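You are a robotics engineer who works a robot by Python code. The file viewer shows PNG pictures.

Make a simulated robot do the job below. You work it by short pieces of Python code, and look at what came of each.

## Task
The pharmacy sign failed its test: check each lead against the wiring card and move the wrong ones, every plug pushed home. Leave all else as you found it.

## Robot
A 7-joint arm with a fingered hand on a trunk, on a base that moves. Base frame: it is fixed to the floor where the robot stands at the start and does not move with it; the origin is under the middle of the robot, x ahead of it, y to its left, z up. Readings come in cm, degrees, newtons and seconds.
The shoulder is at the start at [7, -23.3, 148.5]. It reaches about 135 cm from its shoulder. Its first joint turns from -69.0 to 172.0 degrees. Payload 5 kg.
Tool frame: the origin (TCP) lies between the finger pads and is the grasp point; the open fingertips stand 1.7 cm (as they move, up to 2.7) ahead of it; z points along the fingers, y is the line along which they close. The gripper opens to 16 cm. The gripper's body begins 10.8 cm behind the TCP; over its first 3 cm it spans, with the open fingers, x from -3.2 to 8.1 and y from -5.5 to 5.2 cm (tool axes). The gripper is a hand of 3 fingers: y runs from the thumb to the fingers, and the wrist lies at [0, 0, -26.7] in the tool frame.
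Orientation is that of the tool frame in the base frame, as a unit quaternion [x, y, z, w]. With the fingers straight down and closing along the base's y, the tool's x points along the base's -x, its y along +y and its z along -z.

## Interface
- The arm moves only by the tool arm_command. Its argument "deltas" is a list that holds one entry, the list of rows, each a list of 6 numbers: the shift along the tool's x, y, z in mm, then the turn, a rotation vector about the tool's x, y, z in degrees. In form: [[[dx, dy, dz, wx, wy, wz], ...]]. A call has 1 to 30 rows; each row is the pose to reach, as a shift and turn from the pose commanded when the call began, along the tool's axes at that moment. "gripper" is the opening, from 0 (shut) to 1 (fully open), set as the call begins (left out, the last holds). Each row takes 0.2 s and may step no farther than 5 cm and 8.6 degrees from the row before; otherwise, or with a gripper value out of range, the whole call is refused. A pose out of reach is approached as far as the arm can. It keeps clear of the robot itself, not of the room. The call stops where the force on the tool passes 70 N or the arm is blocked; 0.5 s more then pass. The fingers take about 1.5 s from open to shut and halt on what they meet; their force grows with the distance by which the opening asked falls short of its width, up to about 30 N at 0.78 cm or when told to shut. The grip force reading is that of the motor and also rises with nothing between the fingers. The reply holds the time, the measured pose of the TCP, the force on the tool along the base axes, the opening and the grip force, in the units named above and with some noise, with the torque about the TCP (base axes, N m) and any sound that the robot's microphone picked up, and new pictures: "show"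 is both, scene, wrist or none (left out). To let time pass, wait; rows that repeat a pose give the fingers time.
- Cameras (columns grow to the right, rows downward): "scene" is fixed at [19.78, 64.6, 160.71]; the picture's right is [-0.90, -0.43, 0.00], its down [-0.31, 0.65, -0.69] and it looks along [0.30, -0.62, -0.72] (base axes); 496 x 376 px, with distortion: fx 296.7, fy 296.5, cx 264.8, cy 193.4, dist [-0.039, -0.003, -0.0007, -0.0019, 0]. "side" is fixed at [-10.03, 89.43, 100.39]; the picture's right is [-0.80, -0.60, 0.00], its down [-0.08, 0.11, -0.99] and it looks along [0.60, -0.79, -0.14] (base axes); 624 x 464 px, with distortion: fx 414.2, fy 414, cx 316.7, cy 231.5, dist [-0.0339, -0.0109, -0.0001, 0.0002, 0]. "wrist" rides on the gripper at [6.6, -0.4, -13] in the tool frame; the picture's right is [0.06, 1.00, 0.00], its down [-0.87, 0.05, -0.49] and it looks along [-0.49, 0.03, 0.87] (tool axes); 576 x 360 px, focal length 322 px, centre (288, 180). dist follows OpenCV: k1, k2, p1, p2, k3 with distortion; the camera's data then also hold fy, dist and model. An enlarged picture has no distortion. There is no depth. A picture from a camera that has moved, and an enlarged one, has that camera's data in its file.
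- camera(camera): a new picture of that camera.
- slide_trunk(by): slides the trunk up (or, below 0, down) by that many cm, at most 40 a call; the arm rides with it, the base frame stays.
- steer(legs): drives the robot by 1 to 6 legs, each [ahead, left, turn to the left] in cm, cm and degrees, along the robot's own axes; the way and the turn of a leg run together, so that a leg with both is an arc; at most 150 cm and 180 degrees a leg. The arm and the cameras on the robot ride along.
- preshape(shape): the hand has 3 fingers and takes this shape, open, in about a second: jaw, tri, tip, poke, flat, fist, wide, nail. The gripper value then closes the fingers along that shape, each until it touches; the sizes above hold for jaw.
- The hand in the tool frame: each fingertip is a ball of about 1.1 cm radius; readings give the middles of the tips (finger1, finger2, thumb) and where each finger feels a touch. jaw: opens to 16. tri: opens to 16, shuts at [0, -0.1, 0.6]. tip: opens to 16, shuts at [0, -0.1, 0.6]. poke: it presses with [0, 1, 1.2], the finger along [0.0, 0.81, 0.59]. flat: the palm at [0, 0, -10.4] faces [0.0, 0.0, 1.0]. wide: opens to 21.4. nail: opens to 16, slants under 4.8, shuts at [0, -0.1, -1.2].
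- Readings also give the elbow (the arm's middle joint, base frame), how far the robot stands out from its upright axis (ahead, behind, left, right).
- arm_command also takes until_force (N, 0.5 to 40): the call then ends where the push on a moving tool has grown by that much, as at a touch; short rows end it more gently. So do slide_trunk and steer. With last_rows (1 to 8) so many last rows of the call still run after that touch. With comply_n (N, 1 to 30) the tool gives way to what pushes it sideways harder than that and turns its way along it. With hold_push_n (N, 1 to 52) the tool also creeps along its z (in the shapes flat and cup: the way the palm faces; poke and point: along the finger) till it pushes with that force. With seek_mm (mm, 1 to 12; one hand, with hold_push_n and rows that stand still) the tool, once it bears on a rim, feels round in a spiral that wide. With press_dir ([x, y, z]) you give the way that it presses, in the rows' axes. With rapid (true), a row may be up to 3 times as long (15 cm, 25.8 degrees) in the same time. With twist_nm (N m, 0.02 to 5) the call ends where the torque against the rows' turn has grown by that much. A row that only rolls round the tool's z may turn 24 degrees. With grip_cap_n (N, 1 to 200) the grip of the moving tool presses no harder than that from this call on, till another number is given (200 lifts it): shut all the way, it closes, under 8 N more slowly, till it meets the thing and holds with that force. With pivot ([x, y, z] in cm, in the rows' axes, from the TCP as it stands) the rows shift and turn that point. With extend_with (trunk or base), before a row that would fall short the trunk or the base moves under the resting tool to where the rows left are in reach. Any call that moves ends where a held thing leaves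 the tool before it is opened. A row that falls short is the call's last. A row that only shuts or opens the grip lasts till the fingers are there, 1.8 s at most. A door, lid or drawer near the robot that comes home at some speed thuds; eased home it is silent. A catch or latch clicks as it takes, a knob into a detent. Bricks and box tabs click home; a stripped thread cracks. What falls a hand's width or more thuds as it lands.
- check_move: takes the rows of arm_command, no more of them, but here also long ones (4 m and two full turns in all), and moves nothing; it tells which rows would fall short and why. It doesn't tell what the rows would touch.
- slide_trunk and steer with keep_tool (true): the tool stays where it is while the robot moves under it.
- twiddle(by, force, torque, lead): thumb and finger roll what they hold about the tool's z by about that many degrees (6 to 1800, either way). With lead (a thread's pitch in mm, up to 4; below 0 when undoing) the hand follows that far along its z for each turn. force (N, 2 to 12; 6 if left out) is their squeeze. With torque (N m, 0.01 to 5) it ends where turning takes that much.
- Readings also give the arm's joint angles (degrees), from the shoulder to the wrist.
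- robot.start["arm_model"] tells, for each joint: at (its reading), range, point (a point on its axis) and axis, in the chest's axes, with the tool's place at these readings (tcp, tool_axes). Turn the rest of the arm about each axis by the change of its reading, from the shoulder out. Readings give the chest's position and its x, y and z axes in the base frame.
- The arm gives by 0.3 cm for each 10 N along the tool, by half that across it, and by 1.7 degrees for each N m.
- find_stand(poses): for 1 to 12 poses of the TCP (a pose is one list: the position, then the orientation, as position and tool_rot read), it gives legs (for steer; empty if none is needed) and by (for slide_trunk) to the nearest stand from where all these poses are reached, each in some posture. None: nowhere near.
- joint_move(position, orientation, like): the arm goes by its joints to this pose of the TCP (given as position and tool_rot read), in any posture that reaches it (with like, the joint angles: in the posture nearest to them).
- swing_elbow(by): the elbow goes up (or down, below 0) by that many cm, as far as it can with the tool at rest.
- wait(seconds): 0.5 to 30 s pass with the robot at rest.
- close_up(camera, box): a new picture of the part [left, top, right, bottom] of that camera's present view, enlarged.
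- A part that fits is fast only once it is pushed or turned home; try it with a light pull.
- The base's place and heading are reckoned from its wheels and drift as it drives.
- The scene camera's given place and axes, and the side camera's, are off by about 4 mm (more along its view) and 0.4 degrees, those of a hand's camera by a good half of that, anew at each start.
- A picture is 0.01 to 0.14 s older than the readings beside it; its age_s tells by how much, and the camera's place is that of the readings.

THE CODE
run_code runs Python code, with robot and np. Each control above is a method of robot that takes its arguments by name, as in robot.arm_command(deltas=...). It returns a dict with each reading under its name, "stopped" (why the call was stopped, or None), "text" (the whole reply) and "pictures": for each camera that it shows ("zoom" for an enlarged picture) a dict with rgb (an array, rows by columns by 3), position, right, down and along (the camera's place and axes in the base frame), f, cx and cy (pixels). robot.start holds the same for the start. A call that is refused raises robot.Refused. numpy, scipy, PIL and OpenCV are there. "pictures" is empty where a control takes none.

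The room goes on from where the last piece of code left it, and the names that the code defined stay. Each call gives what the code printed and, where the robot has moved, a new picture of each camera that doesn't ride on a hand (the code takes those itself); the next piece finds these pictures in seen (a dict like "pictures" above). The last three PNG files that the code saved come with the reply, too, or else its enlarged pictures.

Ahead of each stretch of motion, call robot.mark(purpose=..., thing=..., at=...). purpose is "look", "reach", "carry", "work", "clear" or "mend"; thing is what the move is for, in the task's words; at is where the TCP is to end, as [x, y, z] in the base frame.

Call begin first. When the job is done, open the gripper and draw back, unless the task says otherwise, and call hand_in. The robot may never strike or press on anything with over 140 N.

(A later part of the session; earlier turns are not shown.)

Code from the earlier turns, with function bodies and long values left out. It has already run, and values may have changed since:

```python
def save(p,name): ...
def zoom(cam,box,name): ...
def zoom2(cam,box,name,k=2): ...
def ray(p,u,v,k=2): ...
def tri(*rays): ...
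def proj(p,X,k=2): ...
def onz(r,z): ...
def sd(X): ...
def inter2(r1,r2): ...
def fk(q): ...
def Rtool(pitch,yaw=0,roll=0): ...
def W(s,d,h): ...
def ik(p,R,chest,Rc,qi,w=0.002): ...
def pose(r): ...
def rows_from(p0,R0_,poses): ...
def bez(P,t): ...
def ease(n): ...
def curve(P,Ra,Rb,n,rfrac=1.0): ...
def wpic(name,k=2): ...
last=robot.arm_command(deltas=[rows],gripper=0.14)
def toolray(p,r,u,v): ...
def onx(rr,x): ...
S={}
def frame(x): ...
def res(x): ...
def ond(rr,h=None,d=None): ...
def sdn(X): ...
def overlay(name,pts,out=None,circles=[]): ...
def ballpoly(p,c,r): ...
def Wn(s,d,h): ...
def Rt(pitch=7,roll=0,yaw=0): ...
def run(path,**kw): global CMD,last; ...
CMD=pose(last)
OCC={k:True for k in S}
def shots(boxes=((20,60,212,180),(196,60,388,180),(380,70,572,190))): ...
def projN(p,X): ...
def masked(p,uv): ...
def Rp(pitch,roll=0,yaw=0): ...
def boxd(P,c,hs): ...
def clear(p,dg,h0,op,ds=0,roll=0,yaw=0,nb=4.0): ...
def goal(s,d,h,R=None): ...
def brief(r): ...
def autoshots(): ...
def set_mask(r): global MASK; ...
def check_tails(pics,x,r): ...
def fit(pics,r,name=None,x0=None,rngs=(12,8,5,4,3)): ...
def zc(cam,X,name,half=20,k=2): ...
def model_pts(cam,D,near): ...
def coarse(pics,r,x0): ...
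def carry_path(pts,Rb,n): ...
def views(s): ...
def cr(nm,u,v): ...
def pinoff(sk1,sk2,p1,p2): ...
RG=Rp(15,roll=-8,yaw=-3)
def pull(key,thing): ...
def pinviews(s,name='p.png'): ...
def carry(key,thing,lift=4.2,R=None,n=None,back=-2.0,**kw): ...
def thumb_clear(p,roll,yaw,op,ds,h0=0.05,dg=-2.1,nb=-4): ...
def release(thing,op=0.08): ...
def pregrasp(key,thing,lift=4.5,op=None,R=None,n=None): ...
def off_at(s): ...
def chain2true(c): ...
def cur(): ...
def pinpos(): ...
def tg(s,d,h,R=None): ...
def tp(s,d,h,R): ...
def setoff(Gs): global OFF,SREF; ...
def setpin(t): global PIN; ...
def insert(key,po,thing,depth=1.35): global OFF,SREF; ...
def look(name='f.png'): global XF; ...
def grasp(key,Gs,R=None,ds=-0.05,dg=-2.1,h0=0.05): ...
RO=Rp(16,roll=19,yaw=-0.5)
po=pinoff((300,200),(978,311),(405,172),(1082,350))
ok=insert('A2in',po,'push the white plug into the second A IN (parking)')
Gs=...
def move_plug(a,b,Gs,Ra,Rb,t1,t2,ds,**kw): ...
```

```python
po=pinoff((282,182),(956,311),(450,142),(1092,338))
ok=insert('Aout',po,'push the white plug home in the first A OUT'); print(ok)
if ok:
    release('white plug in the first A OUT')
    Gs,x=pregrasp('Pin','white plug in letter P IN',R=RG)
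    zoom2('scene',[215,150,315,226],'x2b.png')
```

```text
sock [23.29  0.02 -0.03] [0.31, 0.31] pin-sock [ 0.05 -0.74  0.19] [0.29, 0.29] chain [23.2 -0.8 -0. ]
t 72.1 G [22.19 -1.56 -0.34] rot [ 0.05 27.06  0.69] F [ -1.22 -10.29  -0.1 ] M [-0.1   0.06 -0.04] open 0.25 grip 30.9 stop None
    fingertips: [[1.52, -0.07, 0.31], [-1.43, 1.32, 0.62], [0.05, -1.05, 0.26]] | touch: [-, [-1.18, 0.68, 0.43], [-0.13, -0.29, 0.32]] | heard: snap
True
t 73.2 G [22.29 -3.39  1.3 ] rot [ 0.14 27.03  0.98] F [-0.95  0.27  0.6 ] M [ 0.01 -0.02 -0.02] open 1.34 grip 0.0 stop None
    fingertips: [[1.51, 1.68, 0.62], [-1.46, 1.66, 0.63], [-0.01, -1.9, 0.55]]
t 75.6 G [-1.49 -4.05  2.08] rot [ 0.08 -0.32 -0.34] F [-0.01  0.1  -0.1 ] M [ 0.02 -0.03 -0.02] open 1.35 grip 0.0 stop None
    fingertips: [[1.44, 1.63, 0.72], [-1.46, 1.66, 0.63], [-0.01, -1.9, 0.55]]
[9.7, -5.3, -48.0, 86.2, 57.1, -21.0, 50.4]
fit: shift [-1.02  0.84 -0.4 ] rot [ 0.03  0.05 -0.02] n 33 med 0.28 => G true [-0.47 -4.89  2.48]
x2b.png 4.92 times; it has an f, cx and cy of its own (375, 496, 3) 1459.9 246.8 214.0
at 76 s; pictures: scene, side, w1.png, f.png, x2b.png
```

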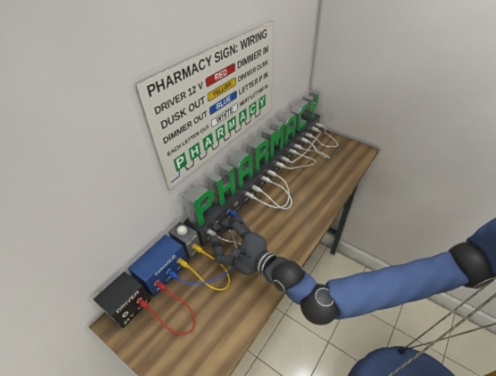

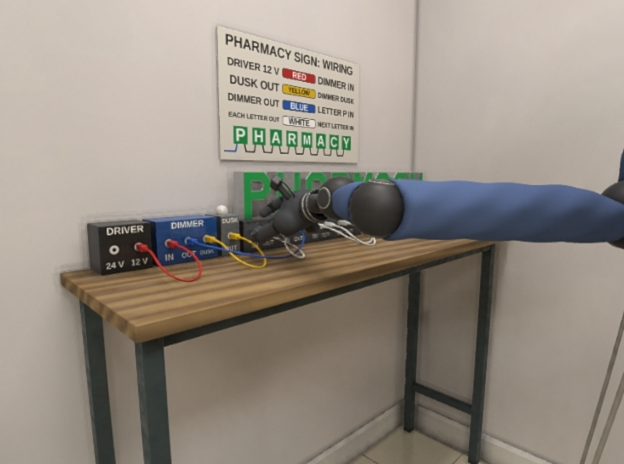

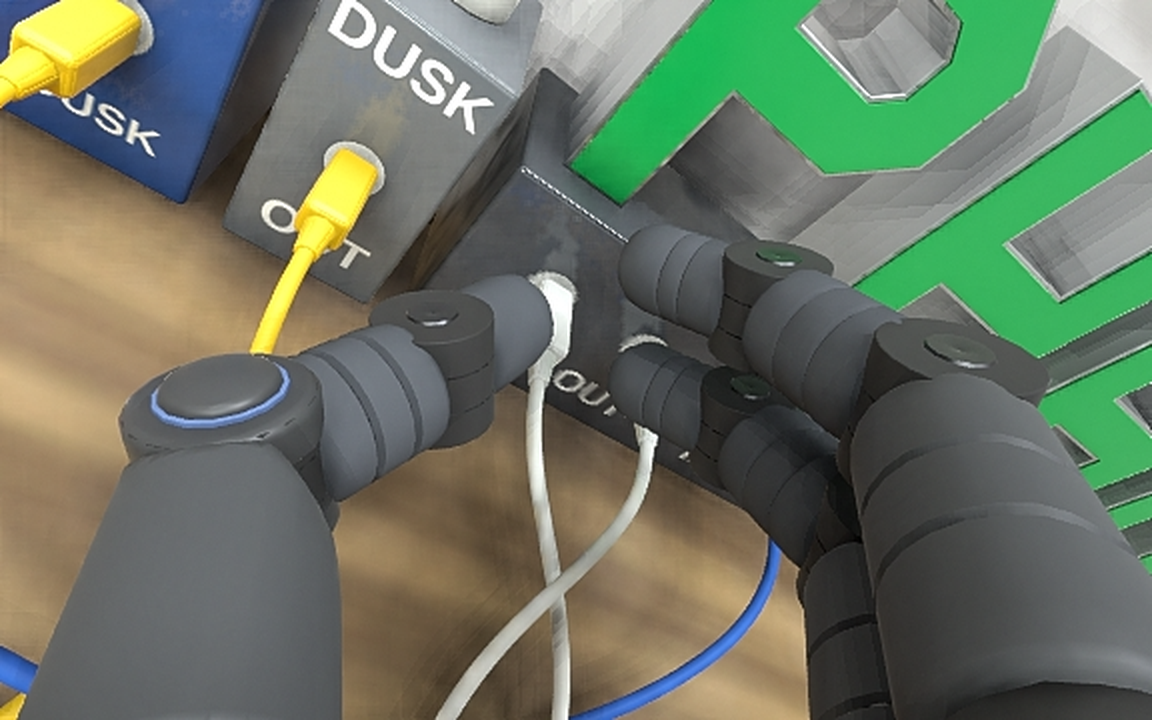

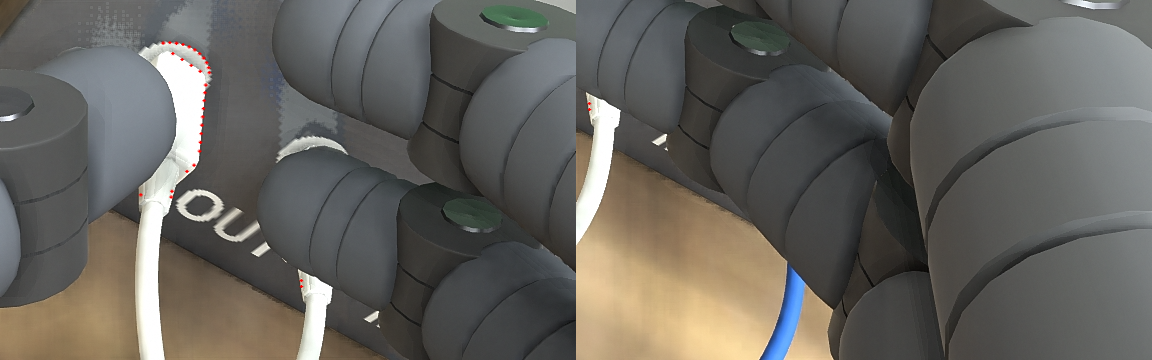

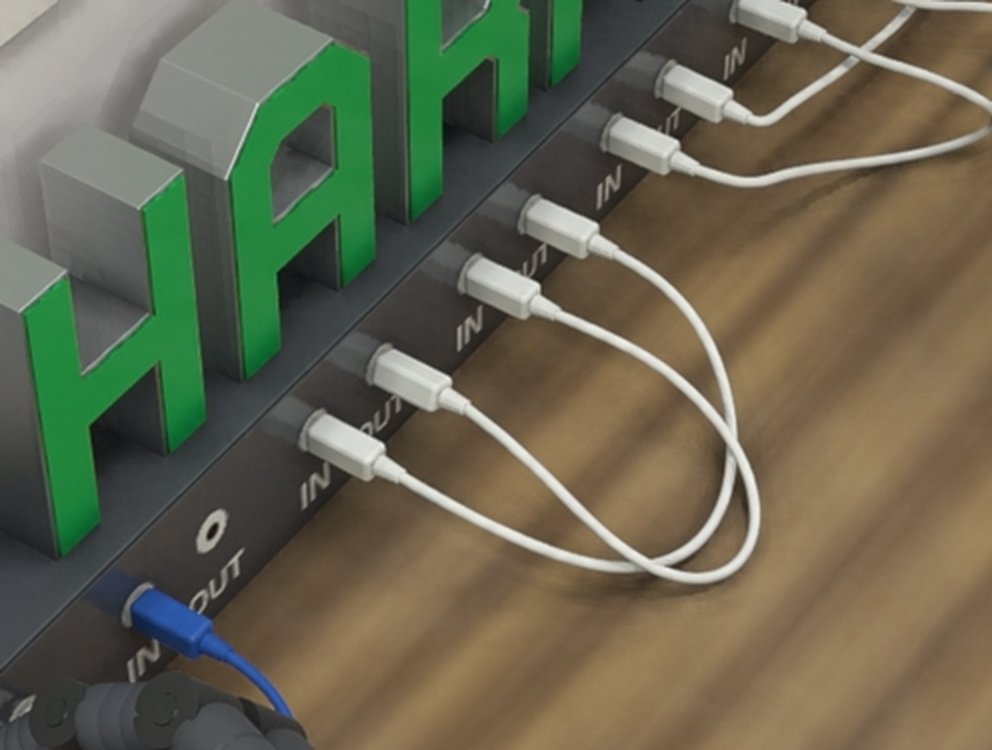

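```python
S['dusk']=-6.45; OCC['dusk']=True; S['dimdusk']=-12.44; OCC['dimdusk']=True
_mp=model_pts
def model_pts(cam,D,near):
    P,T_,O_=_mp(cam,D,near); O_[P[:,2]<-4]=[0,0,1]; return P,T_,O_
S=dict(sorted(S.items(),key=lambda kv:kv[1]))
Gs,x=look('f2.png')
```

```text
fit: shift [-1.28  0.47 -0.16] rot [-0.05 -0.12 -0.19] n 150 med 0.57 => G true [-0.21 -4.52  2.24]
at 76 s; pictures: f2.png
```

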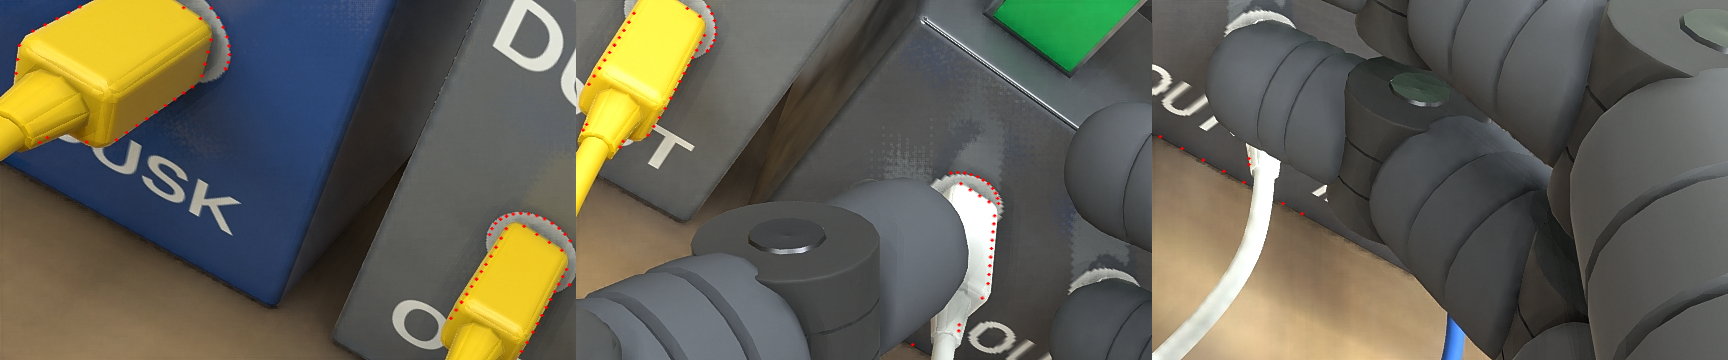

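```python
S['dusk']=-6.55; S['dimdusk']=-12.5
Gs,x=look(None)
move_plug('Pin','Hout',Gs,RG,Rp(15,19,-2),'pull the white plug out of letter P IN','white plug of the P OUT lead, parked in H OUT',-0.05)
Gs,x=look(None); print(cur(),pinpos())
```

```text
fit: shift [-1.17  0.46 -0.15] rot [-0.02  0.07  0.03] n 154 med 0.54 => G true [-0.32 -4.5   2.23]
OFF [ 0.98 -0.44 -0.12]
t 77.4 G [-0.98 -1.58 -0.07] rot [-0.1  -0.11 -0.08] F [-1.2  -0.08  0.7 ] M [-0.06  0.03  0.04] open 1.28 grip 0.0 stop None
    fingertips: [[1.44, 1.63, 0.72], [-1.46, 1.66, 0.63], [-0.02, -1.77, 0.42]] | touch: [-, [-2.5, 2.85, 0.24], [-0.57, -0.94, 0.52]]
fit: shift [-1.06  0.37 -0.02] rot [-0.11  0.11  0.05] n 103 med 0.72 => G true [ 0.08 -1.95 -0.06]
OFF [ 1.11 -0.24 -0.23]
t 78.5 G [-1.11 -1.53 -0.21] rot [-0.1  -0.11 -0.08] F [ 0.69 -2.36  0.53] M [-0.05  0.04  0.07] open 0.42 grip 18.4 stop None
    fingertips: [[1.47, -0.04, 0.03], [-1.43, 1.17, 0.63], [0.0, -1.16, 0.22]] | touch: [-, [-1.1, 0.57, 0.49], [-0.27, -0.56, 0.54]]
True
t 80.2 G [-1.22 -3.73  0.15] rot [-0.1  -0.11 -0.08] F [-0.37 -0.26 -0.2 ] M [-0.01  0.01  0.03] open 0.02 grip 13.8 stop None
    fingertips: [[1.56, 0.08, 0.32], [-1.49, 1.23, 0.65], [-0.07, -1.1, 0.44]] | touch: [-, [-1.05, 0.56, 0.63], [-0.07, -0.45, 0.48]] | heard: pop
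PIN [-0.05  0.14  3.15]
t 83.2 G [12.79 -3.09  0.1 ] rot [ 1.52 26.73  0.78] F [-0.65 -1.11 -0.6 ] M [-0.    0.02 -0.01] open 0.02 grip 13.8 stop None
    fingertips: [[1.56, 0.08, 0.32], [-1.49, 1.23, 0.65], [-0.07, -1.1, 0.44]] | touch: [-, [-1.06, 0.6, 0.58], [-0.22, -0.42, 0.51]]
fit: shift [-0.87  0.23 -0.03] rot [ 0.01  0.03 -0.03] n 201 med 0.44 => G true [13.66 -3.32  0.13]
[13.59 -3.5  -0.04] [13.6 -0.8 -0. ]
at 83 s; pictures: scene, side, p.png, w1.png
```

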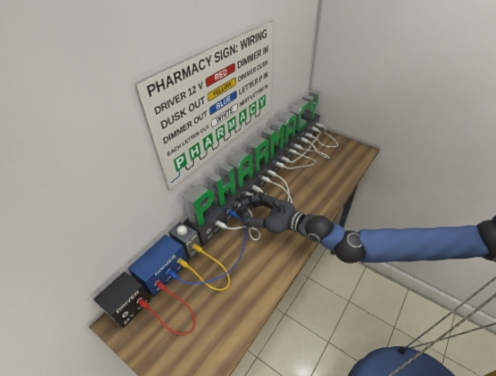

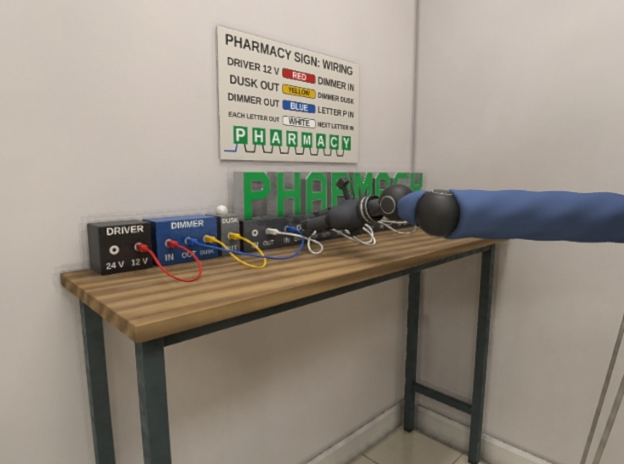

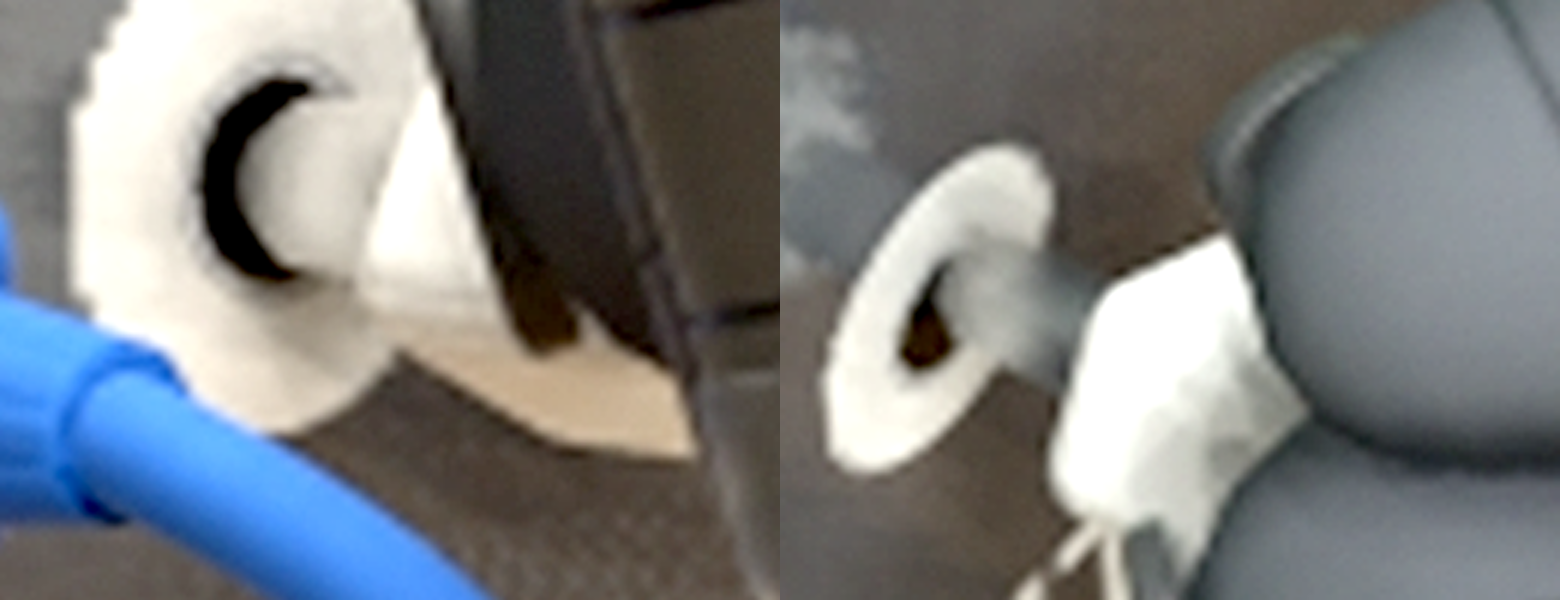

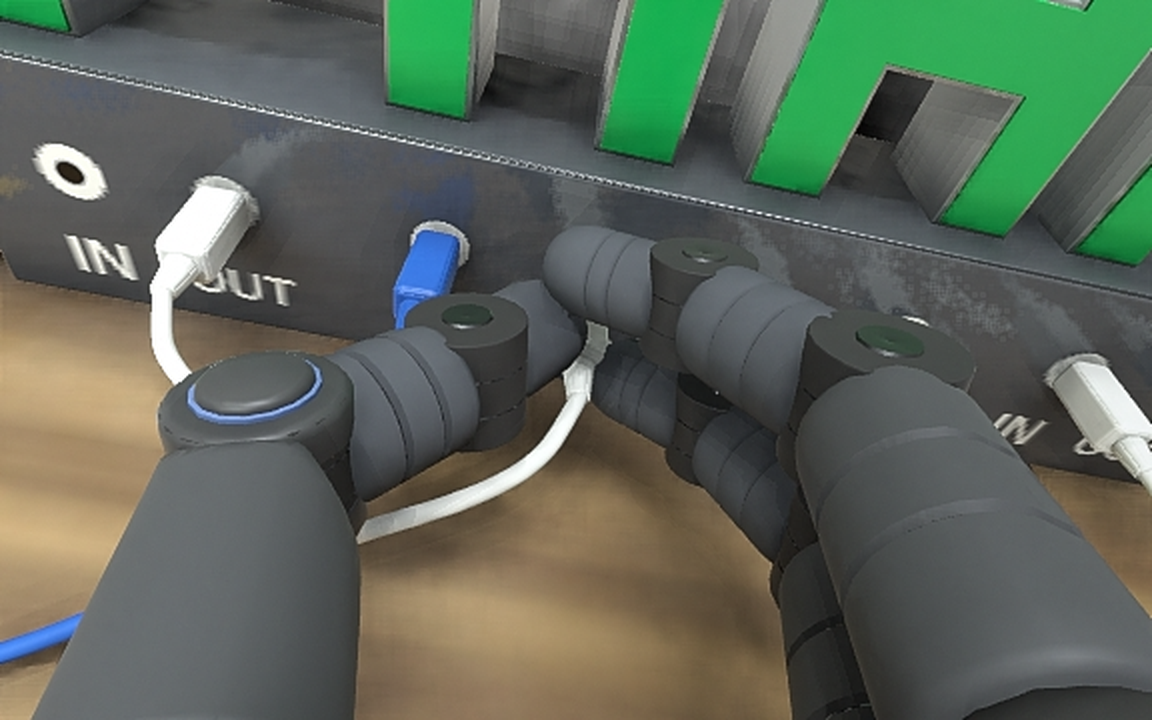

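```python
po=pinoff((268,179),(938,310),(288,183),(976,302))
setpin(np.array([S['Hout'],0,0])+po)
ok=insert('Hout',po,'push the white plug into H OUT (parking)',depth=1.45); print(ok)
pinviews(S['Hout']); wpic('w1.png')
```

```text
sock [13.65  0.06 -0.03] [0.31, 0.31] pin-sock [ 0.09 -0.07 -0.01] [0.25, 0.25] chain [13.6 -0.8 -0. ]
PIN [0.11 0.27 3.85]
t 84.3 G [12.6  -2.16  0.07] rot [ 1.35 26.69  0.56] F [  1.2  -10.23   1.  ] M [-0.07 -0.01 -0.06] open 0.02 grip 29.9 stop None
    fingertips: [[1.47, -0.08, 0.2], [-1.49, 1.23, 0.65], [-0.07, -1.04, 0.26]] | touch: [-, [-1.01, 0.69, 0.58], [-0.19, -0.38, 0.44]] | heard: snap
True
at 84 s; pictures: scene, side, p.png, w1.png
```

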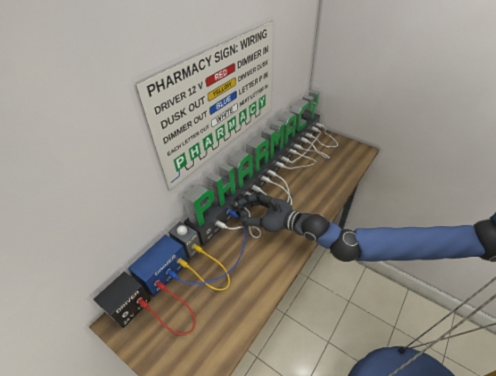

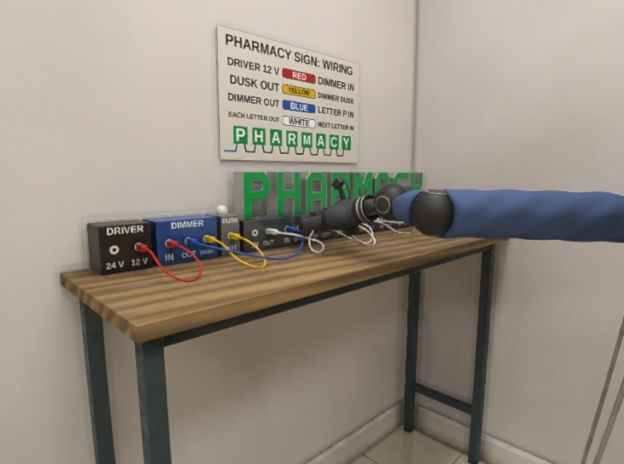

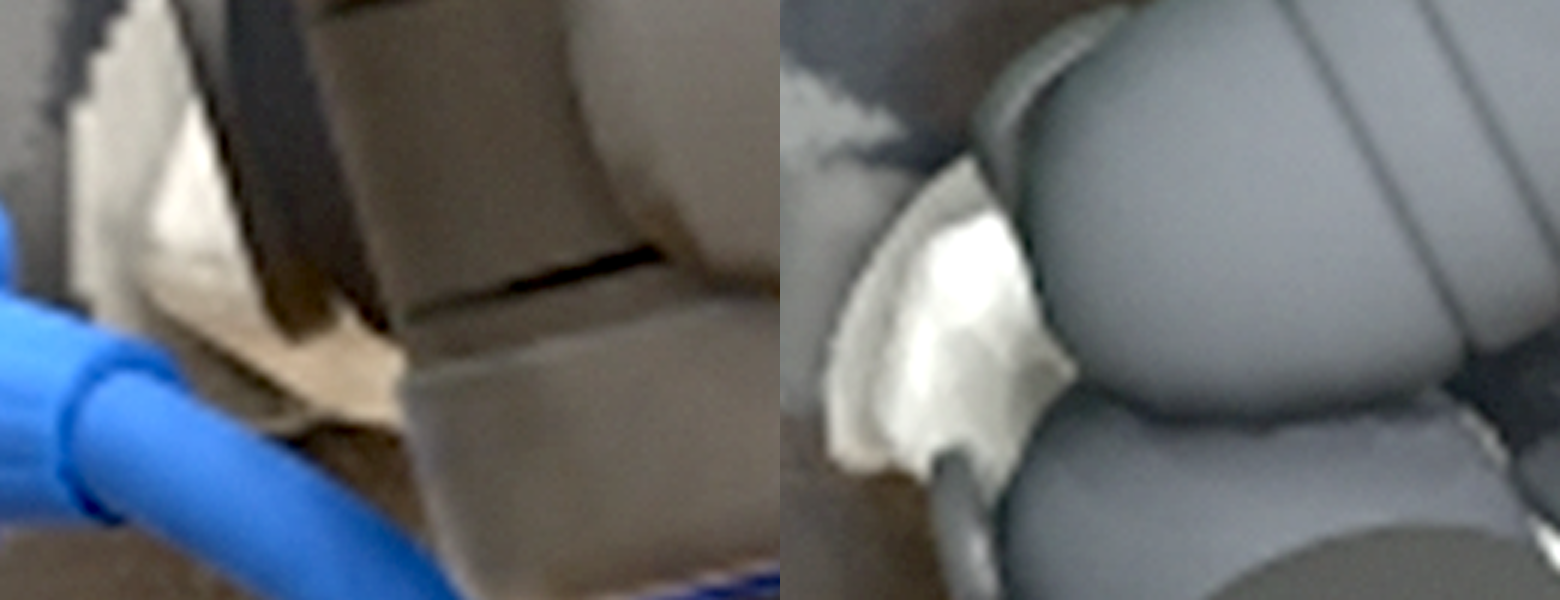

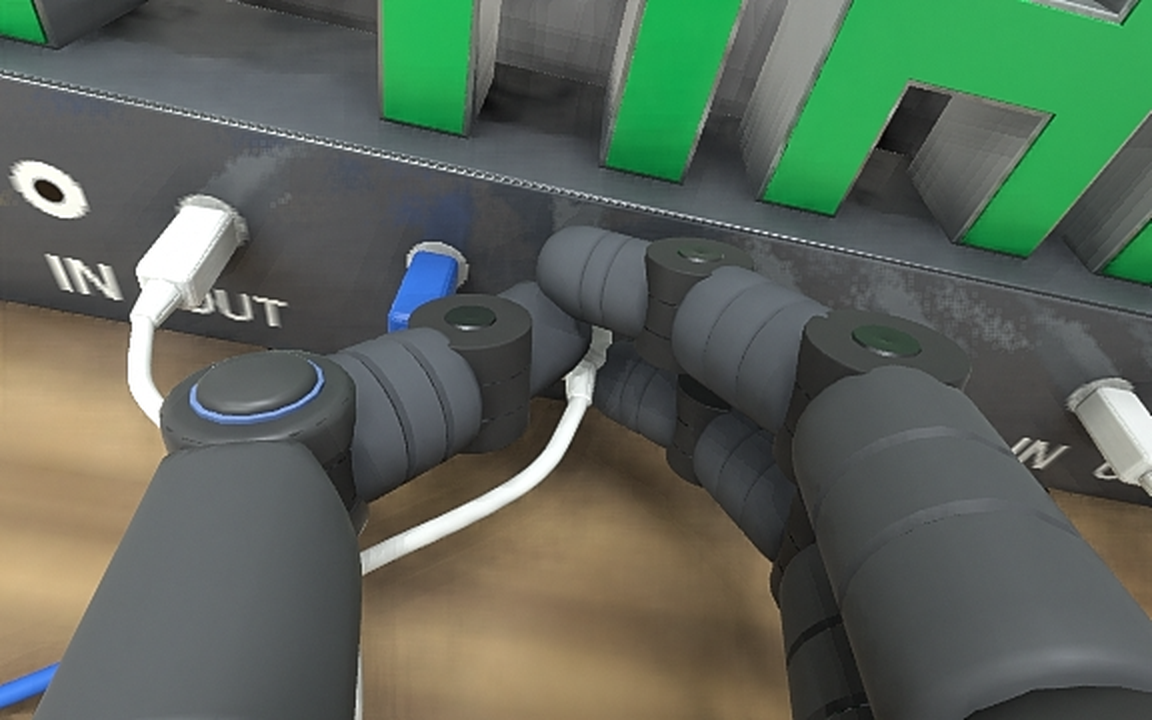

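```python
release('white plug parked in H OUT')
def pregrasp(key,thing,lift=4.5,op=None,R=None,n=None):
    R=RG if R is None else R
    s=S[key]; c=cur()
    if abs(s-c[0])<7: lift=2.6
    P=[c,np.array([c[0]+0.05*(s-c[0]),-5.0,lift+1.5]),np.array([s-0.1*(s-c[0]),-5.0,lift+1]),np.array([s,-4.2,2.6])]
    n=n or int(np.clip(abs(s-c[0])/3.2+3,6,22))
    robot.mark(purpose='reach',thing=thing,at=[float(v) for v in tg(s,-2.1,0.05,R)[0]])
    run([tg(*q,Rr) for q,Rr in curve(P,CMD[1],R,n)],**({} if op is None else dict(gripper=op)))
    print(last['joint angles']); wpic('w1.png'); return look(None)
Gs,x=pregrasp('Hin','blue plug in letter H IN',R=RG)
zoom2('scene',[170,190,280,300],'x2b.png')
zoom2('side',[215,200,345,290],'x1b.png')
```

```text
t 85.6 G [12.66 -3.14  1.73] rot [ 1.42 26.82  0.82] F [-0.12  0.79 -0.4 ] M [-0.01 -0.    0.01] open 1.33 grip 0.0 stop None
    fingertips: [[1.49, 1.67, 0.57], [-1.45, 1.78, 0.68], [0.05, -1.81, 0.52]]
t 87.4 G [ 8.54 -3.68  2.78] rot [ 0.07  0.1  -0.05] F [ 0.2  -0.68  0.  ] M [-0.05 -0.04  0.02] open 1.28 grip 0.0 stop None
    fingertips: [[1.58, 1.72, 0.6], [-1.54, 1.63, 0.63], [0.05, -1.81, 0.52]]
[7.9, 3.0, -44.6, 94.3, 52.8, -25.1, 52.7]
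fit: shift [-0.88  0.38 -0.13] rot [-0.06  0.12  0.08] n 135 med 0.55 => G true [ 9.42 -4.07  2.91]
x2b.png 3.38 times; it has an f, cx and cy of its own (375, 496, 3) 1002.4 383.3 11.4
x1b.png 4.79 times; it has an f, cx and cy of its own (458, 624, 3) 1984.4 488.4 164.3
at 87 s; pictures: scene, side, w1.png, x2b.png, x1b.png
```

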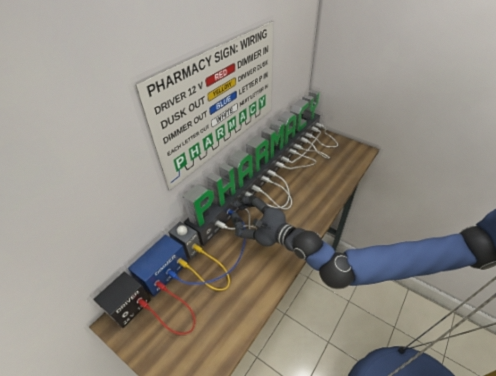

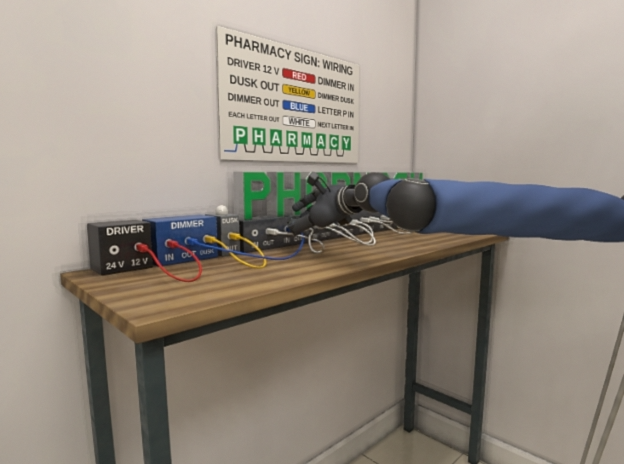

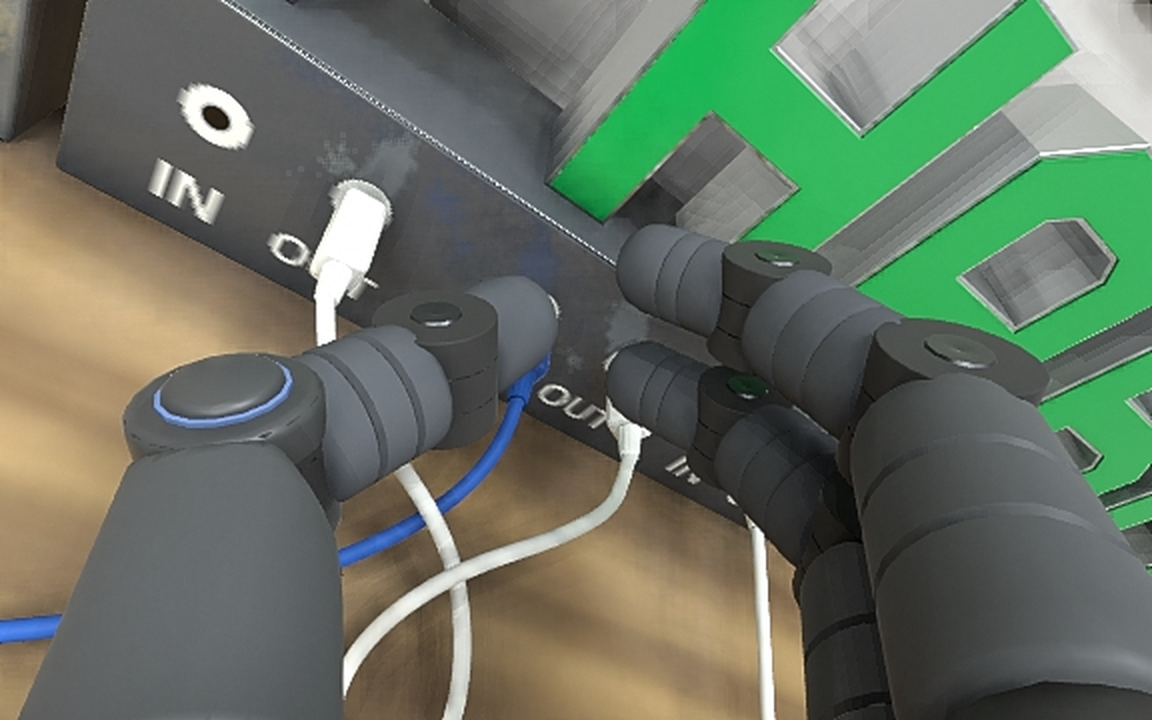

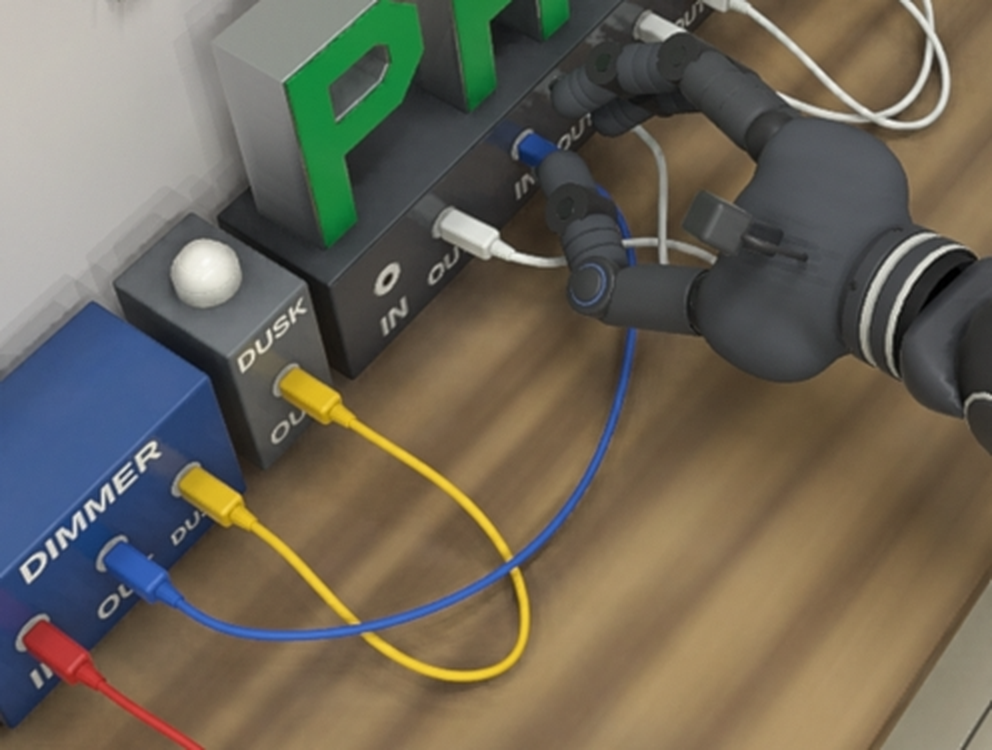

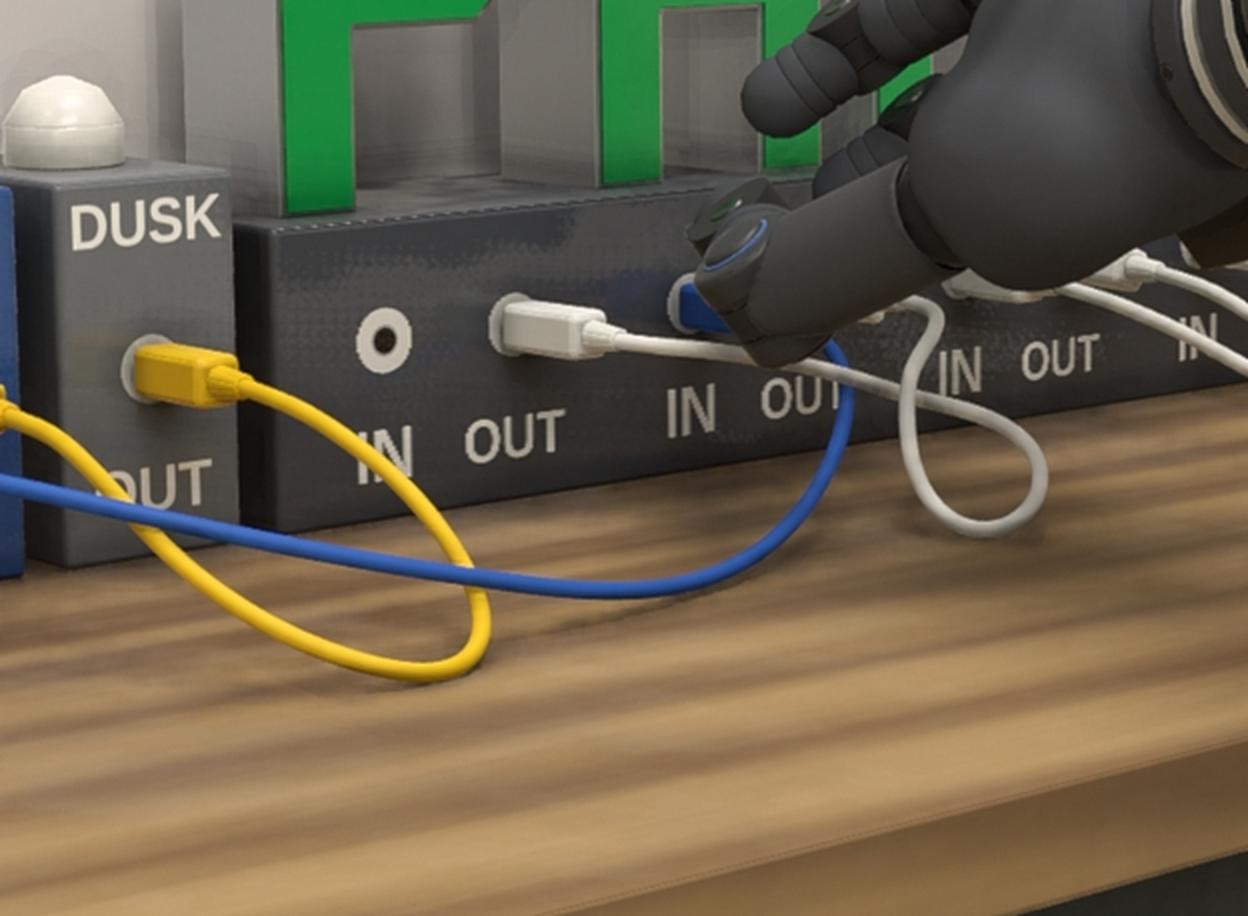

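```python
def grasp(key,Gs,R=None,ds=-0.05,dg=-2.1,h0=0.05):
    global last
    R=RG if R is None else R
    s=S[key]+ds; setoff(Gs); c=cur()
    run([tg(s+0.3*(c[0]-s),-3.6,min(1.9,c[2]-0.4),R),tg(s,-2.9,1.1,R),tg(s,dg-0.25,0.4,R),tg(s,dg,h0,R)],until_force=8)
    if last['stopped']: return False
    g2,x=look(None); wpic('w1.png')
    if abs(g2[0]-s)>0.35 or abs(g2[2]-h0)>0.38: print('off'); return False
    setoff(g2)
    run([tg(s,max(g2[1],dg),h0,R)]*5,gripper=0)
    if last['grip_force']<27: last=robot.wait(seconds=0.5); brief(last)
    t=last.get('touch')
    return bool(t and t[1] and t[2]) and last['grip_force']>26 and last['opening']>0.03
def move_plug(a,b,Gs,Ra,Rb,t1,t2,ds,dg=-2.1,**kw):
    ok=grasp(a,Gs,R=Ra,ds=ds,dg=dg); print(ok)
    if not ok: return False
    pull(a,t1)
    if 'pop' not in last['text'] or last['stopped'] or last['grip_force']<26: print('check'); pinviews(S[a]); wpic('w2.png'); return False
    setpin([S[a],-1.4,0.05])
    carry(b,t2,R=Rb,**kw); g,x=look(None); print(cur(),pinpos()); return True
move_plug('Hin','Pin',Gs,RG,RG,'pull the blue plug out of letter H IN','blue plug, to letter P IN',-0.1,dg=-2.05)
```

```text
OFF [ 0.73 -0.11  0.08]
t 89.2 G [ 8.63 -1.75 -0.12] rot [0.02 0.12 0.11] F [-0.05 -1.73  1.4 ] M [-0.08  0.07  0.07] open 1.2 grip 0.2 stop None
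    fingertips: [[1.58, 1.72, 0.6], [-1.54, 1.63, 0.63], [-0.06, -1.91, 0.49]]
fit: shift [-0.96  0.44 -0.14] rot [-0.02  0.11  0.03] n 121 med 1.02 => G true [ 9.6  -2.19  0.02]
OFF [ 0.83 -0.25  0.05]
t 90.7 G [ 8.48 -1.39 -0.1 ] rot [-0.06  0.23  0.32] F [ 0.12 -1.41  0.15] M [-0.02  0.03  0.09] open 0.18 grip 18.6 stop None
    fingertips: [[1.49, -0.21, 0.36], [-1.53, 1.27, 0.57], [-0.01, -1.11, 0.36]] | touch: [-, [-1.07, 0.69, 0.55], [-0.13, -0.43, 0.41]]
t 91.2 G [ 8.53 -1.48 -0.09] rot [-0.06  0.23  0.32] F [-0.69 -0.47 -0.13] M [-0.04  0.02  0.04] open 0.05 grip 13.3 stop None
    fingertips: [[1.55, -0.13, 0.42], [-1.53, 1.34, 0.72], [-0.01, -1.15, 0.4]] | touch: [-, [-0.99, 0.79, 0.46], [-0.16, -0.49, 0.5]]
False
at 91 s; pictures: scene, side, w1.png
```

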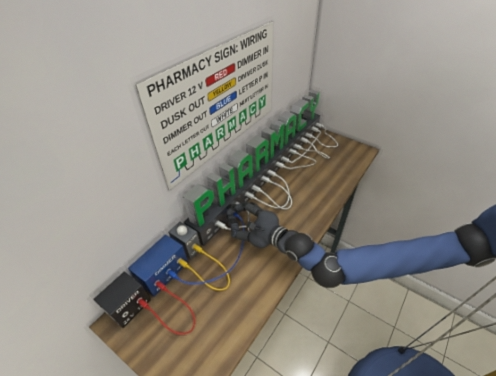

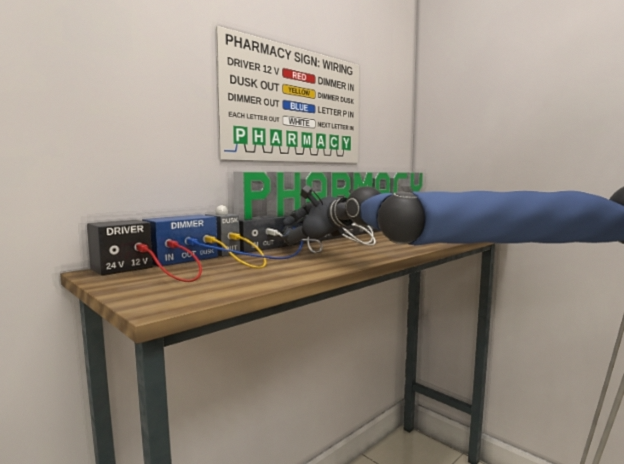

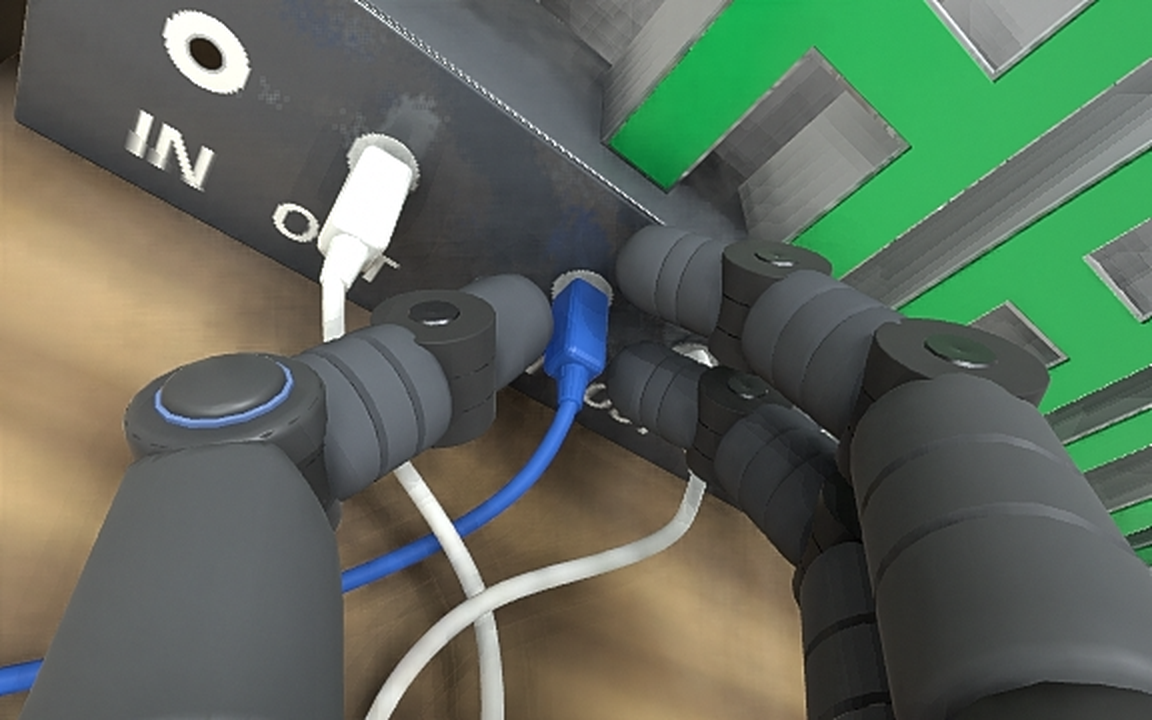

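```python
zoom2('wrist',[230,110,374,230],'v1.png')
run([CMD]*2,gripper=0,grip_cap_n=200)
zoom2('wrist',[230,110,374,230],'v2.png')
```

```text
v1.png 3.00 times; it has an f, cx and cy of its own (360, 576, 3) 966.3 246.0 210.0
t 91.6 G [ 8.53 -1.48 -0.09] rot [-0.06  0.23  0.32] F [-0.71 -1.13 -0.12] M [-0.04  0.05  0.02] open 0.13 grip 14.1 stop None
    fingertips: [[1.48, -0.01, 0.29], [-1.53, 1.34, 0.72], [-0.01, -1.15, 0.4]] | touch: [-, [-1.16, 0.69, 0.49], [-0.23, -0.53, 0.49]]
v2.png 3.00 times; it has an f, cx and cy of its own (360, 576, 3) 966.3 246.0 210.0
at 92 s; pictures: scene, side, v1.png, v2.png
```

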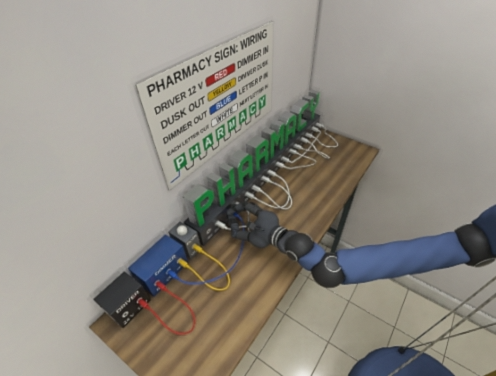

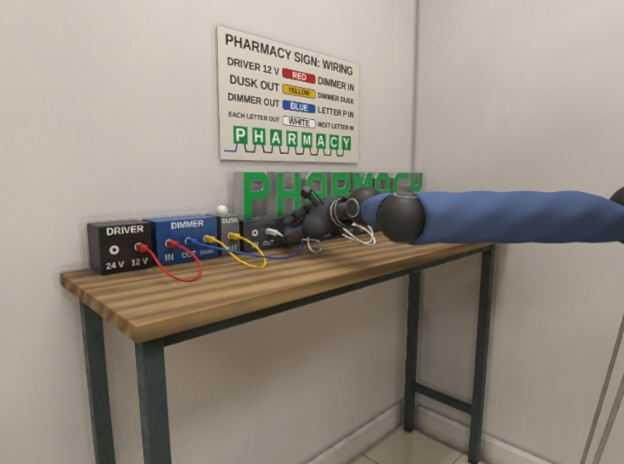

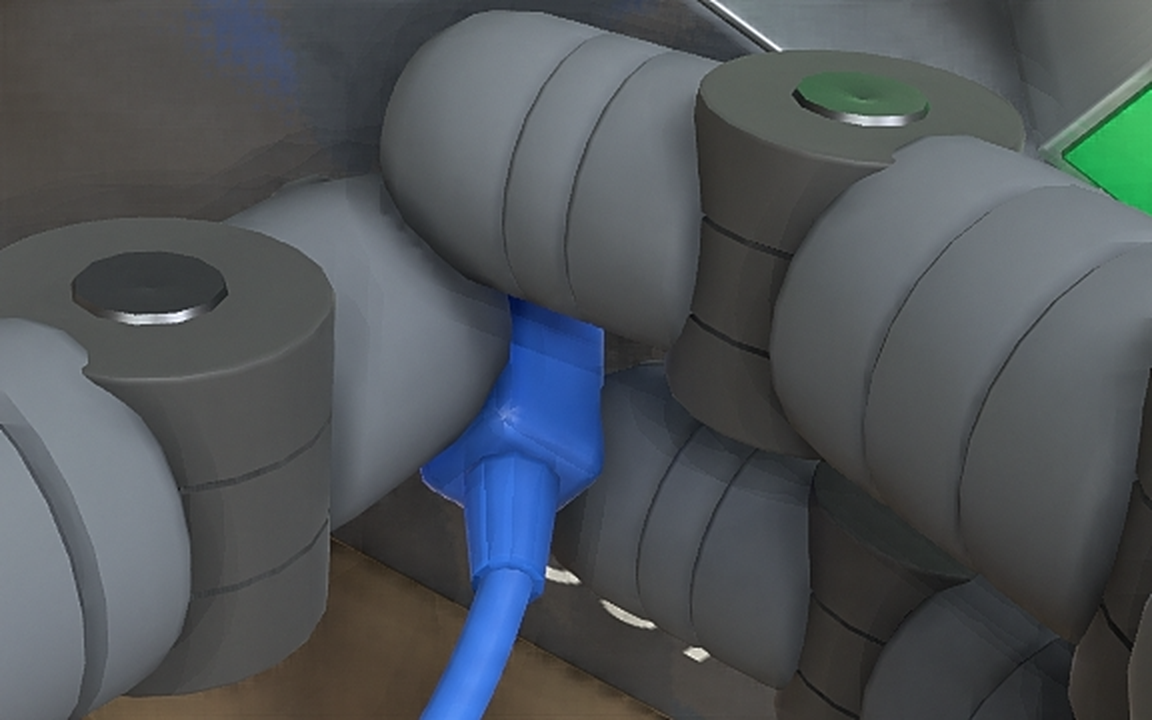

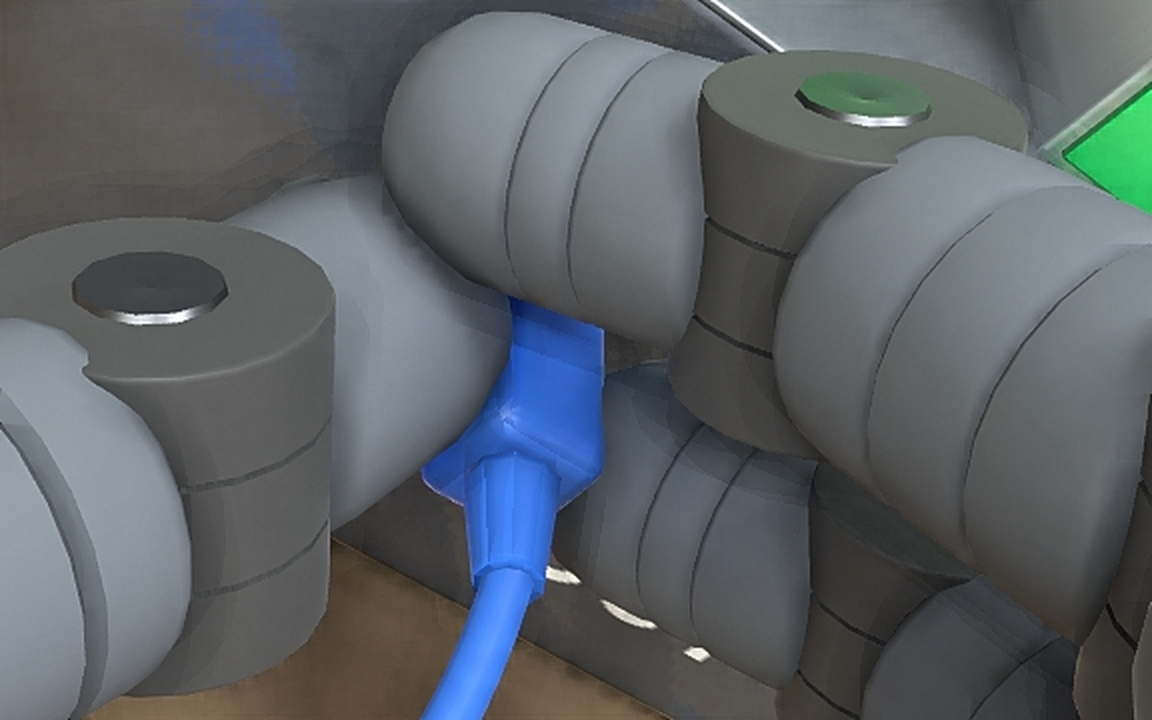

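```python
c=cur(); print(c)
robot.mark(purpose='mend',thing='grip on the blue plug',at=[float(v) for v in tg(c[0],c[1]+0.35,c[2])[0]])
run([tg(c[0],c[1]+d,c[2]) for d in (0.2,0.35)],until_force=14)
```

```text
[ 9.5  -2.05  0.05]
t 92.5 G [ 8.55 -1.46 -0.18] rot [-0.22  0.09  0.03] F [-1.77 -7.23 -0.1 ] M [-0.1   0.01  0.04] open 0.06 grip 30.2 stop None
    fingertips: [[1.51, -0.13, 0.28], [-1.47, 1.34, 0.63], [0.09, -1.07, 0.41]] | touch: [-, [-1.1, 0.65, 0.5], [-0.08, -0.45, 0.49]]
at 93 s; pictures: scene, side
```

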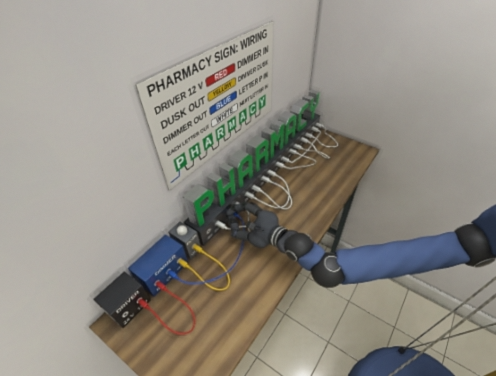

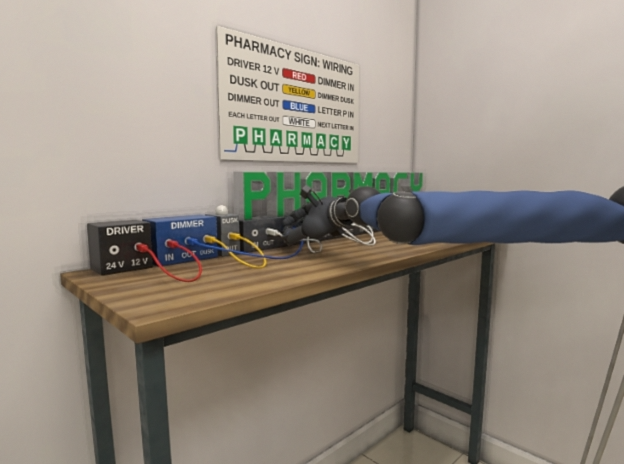

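```python
def pull(key,thing,extra=0.0):
    c=cur(); R=CMD[1]
    robot.mark(purpose='work',thing=thing,at=[float(v) for v in tg(c[0],c[1]-2.2-extra,c[2],R)[0]])
    run([tg(c[0],c[1]-d-extra,c[2],R) for d in (0.1,0.5,0.95,1.4,1.85,2.2)],until_force=30)
    OCC[key]=False
pull('Hin','pull the blue plug out of letter H IN',extra=0.35)
pinviews(S['Hin']); zoom2('wrist',[230,110,374,230],'v2.png')
Gs,x=look(None)
```

```text
t 94.0 G [ 8.75 -3.57 -0.16] rot [-0.01  0.21  0.17] F [-0.16  0.38  0.  ] M [ 0.02 -0.02  0.01] open 0.01 grip 13.1 stop None
    fingertips: [[1.53, -0.13, 0.24], [-1.53, 1.24, 0.73], [0.09, -1.07, 0.41]] | touch: [-, [-1.13, 0.71, 0.55], [-0.17, -0.55, 0.5]] | heard: pop
v2.png 3.00 times; it has an f, cx and cy of its own (360, 576, 3) 966.3 246.0 210.0
fit: shift [-0.94  0.29 -0.14] rot [-0.06  0.09  0.05] n 84 med 1.04 => G true [ 9.69 -3.86 -0.03]
at 94 s; pictures: scene, side, p.png, v2.png
```

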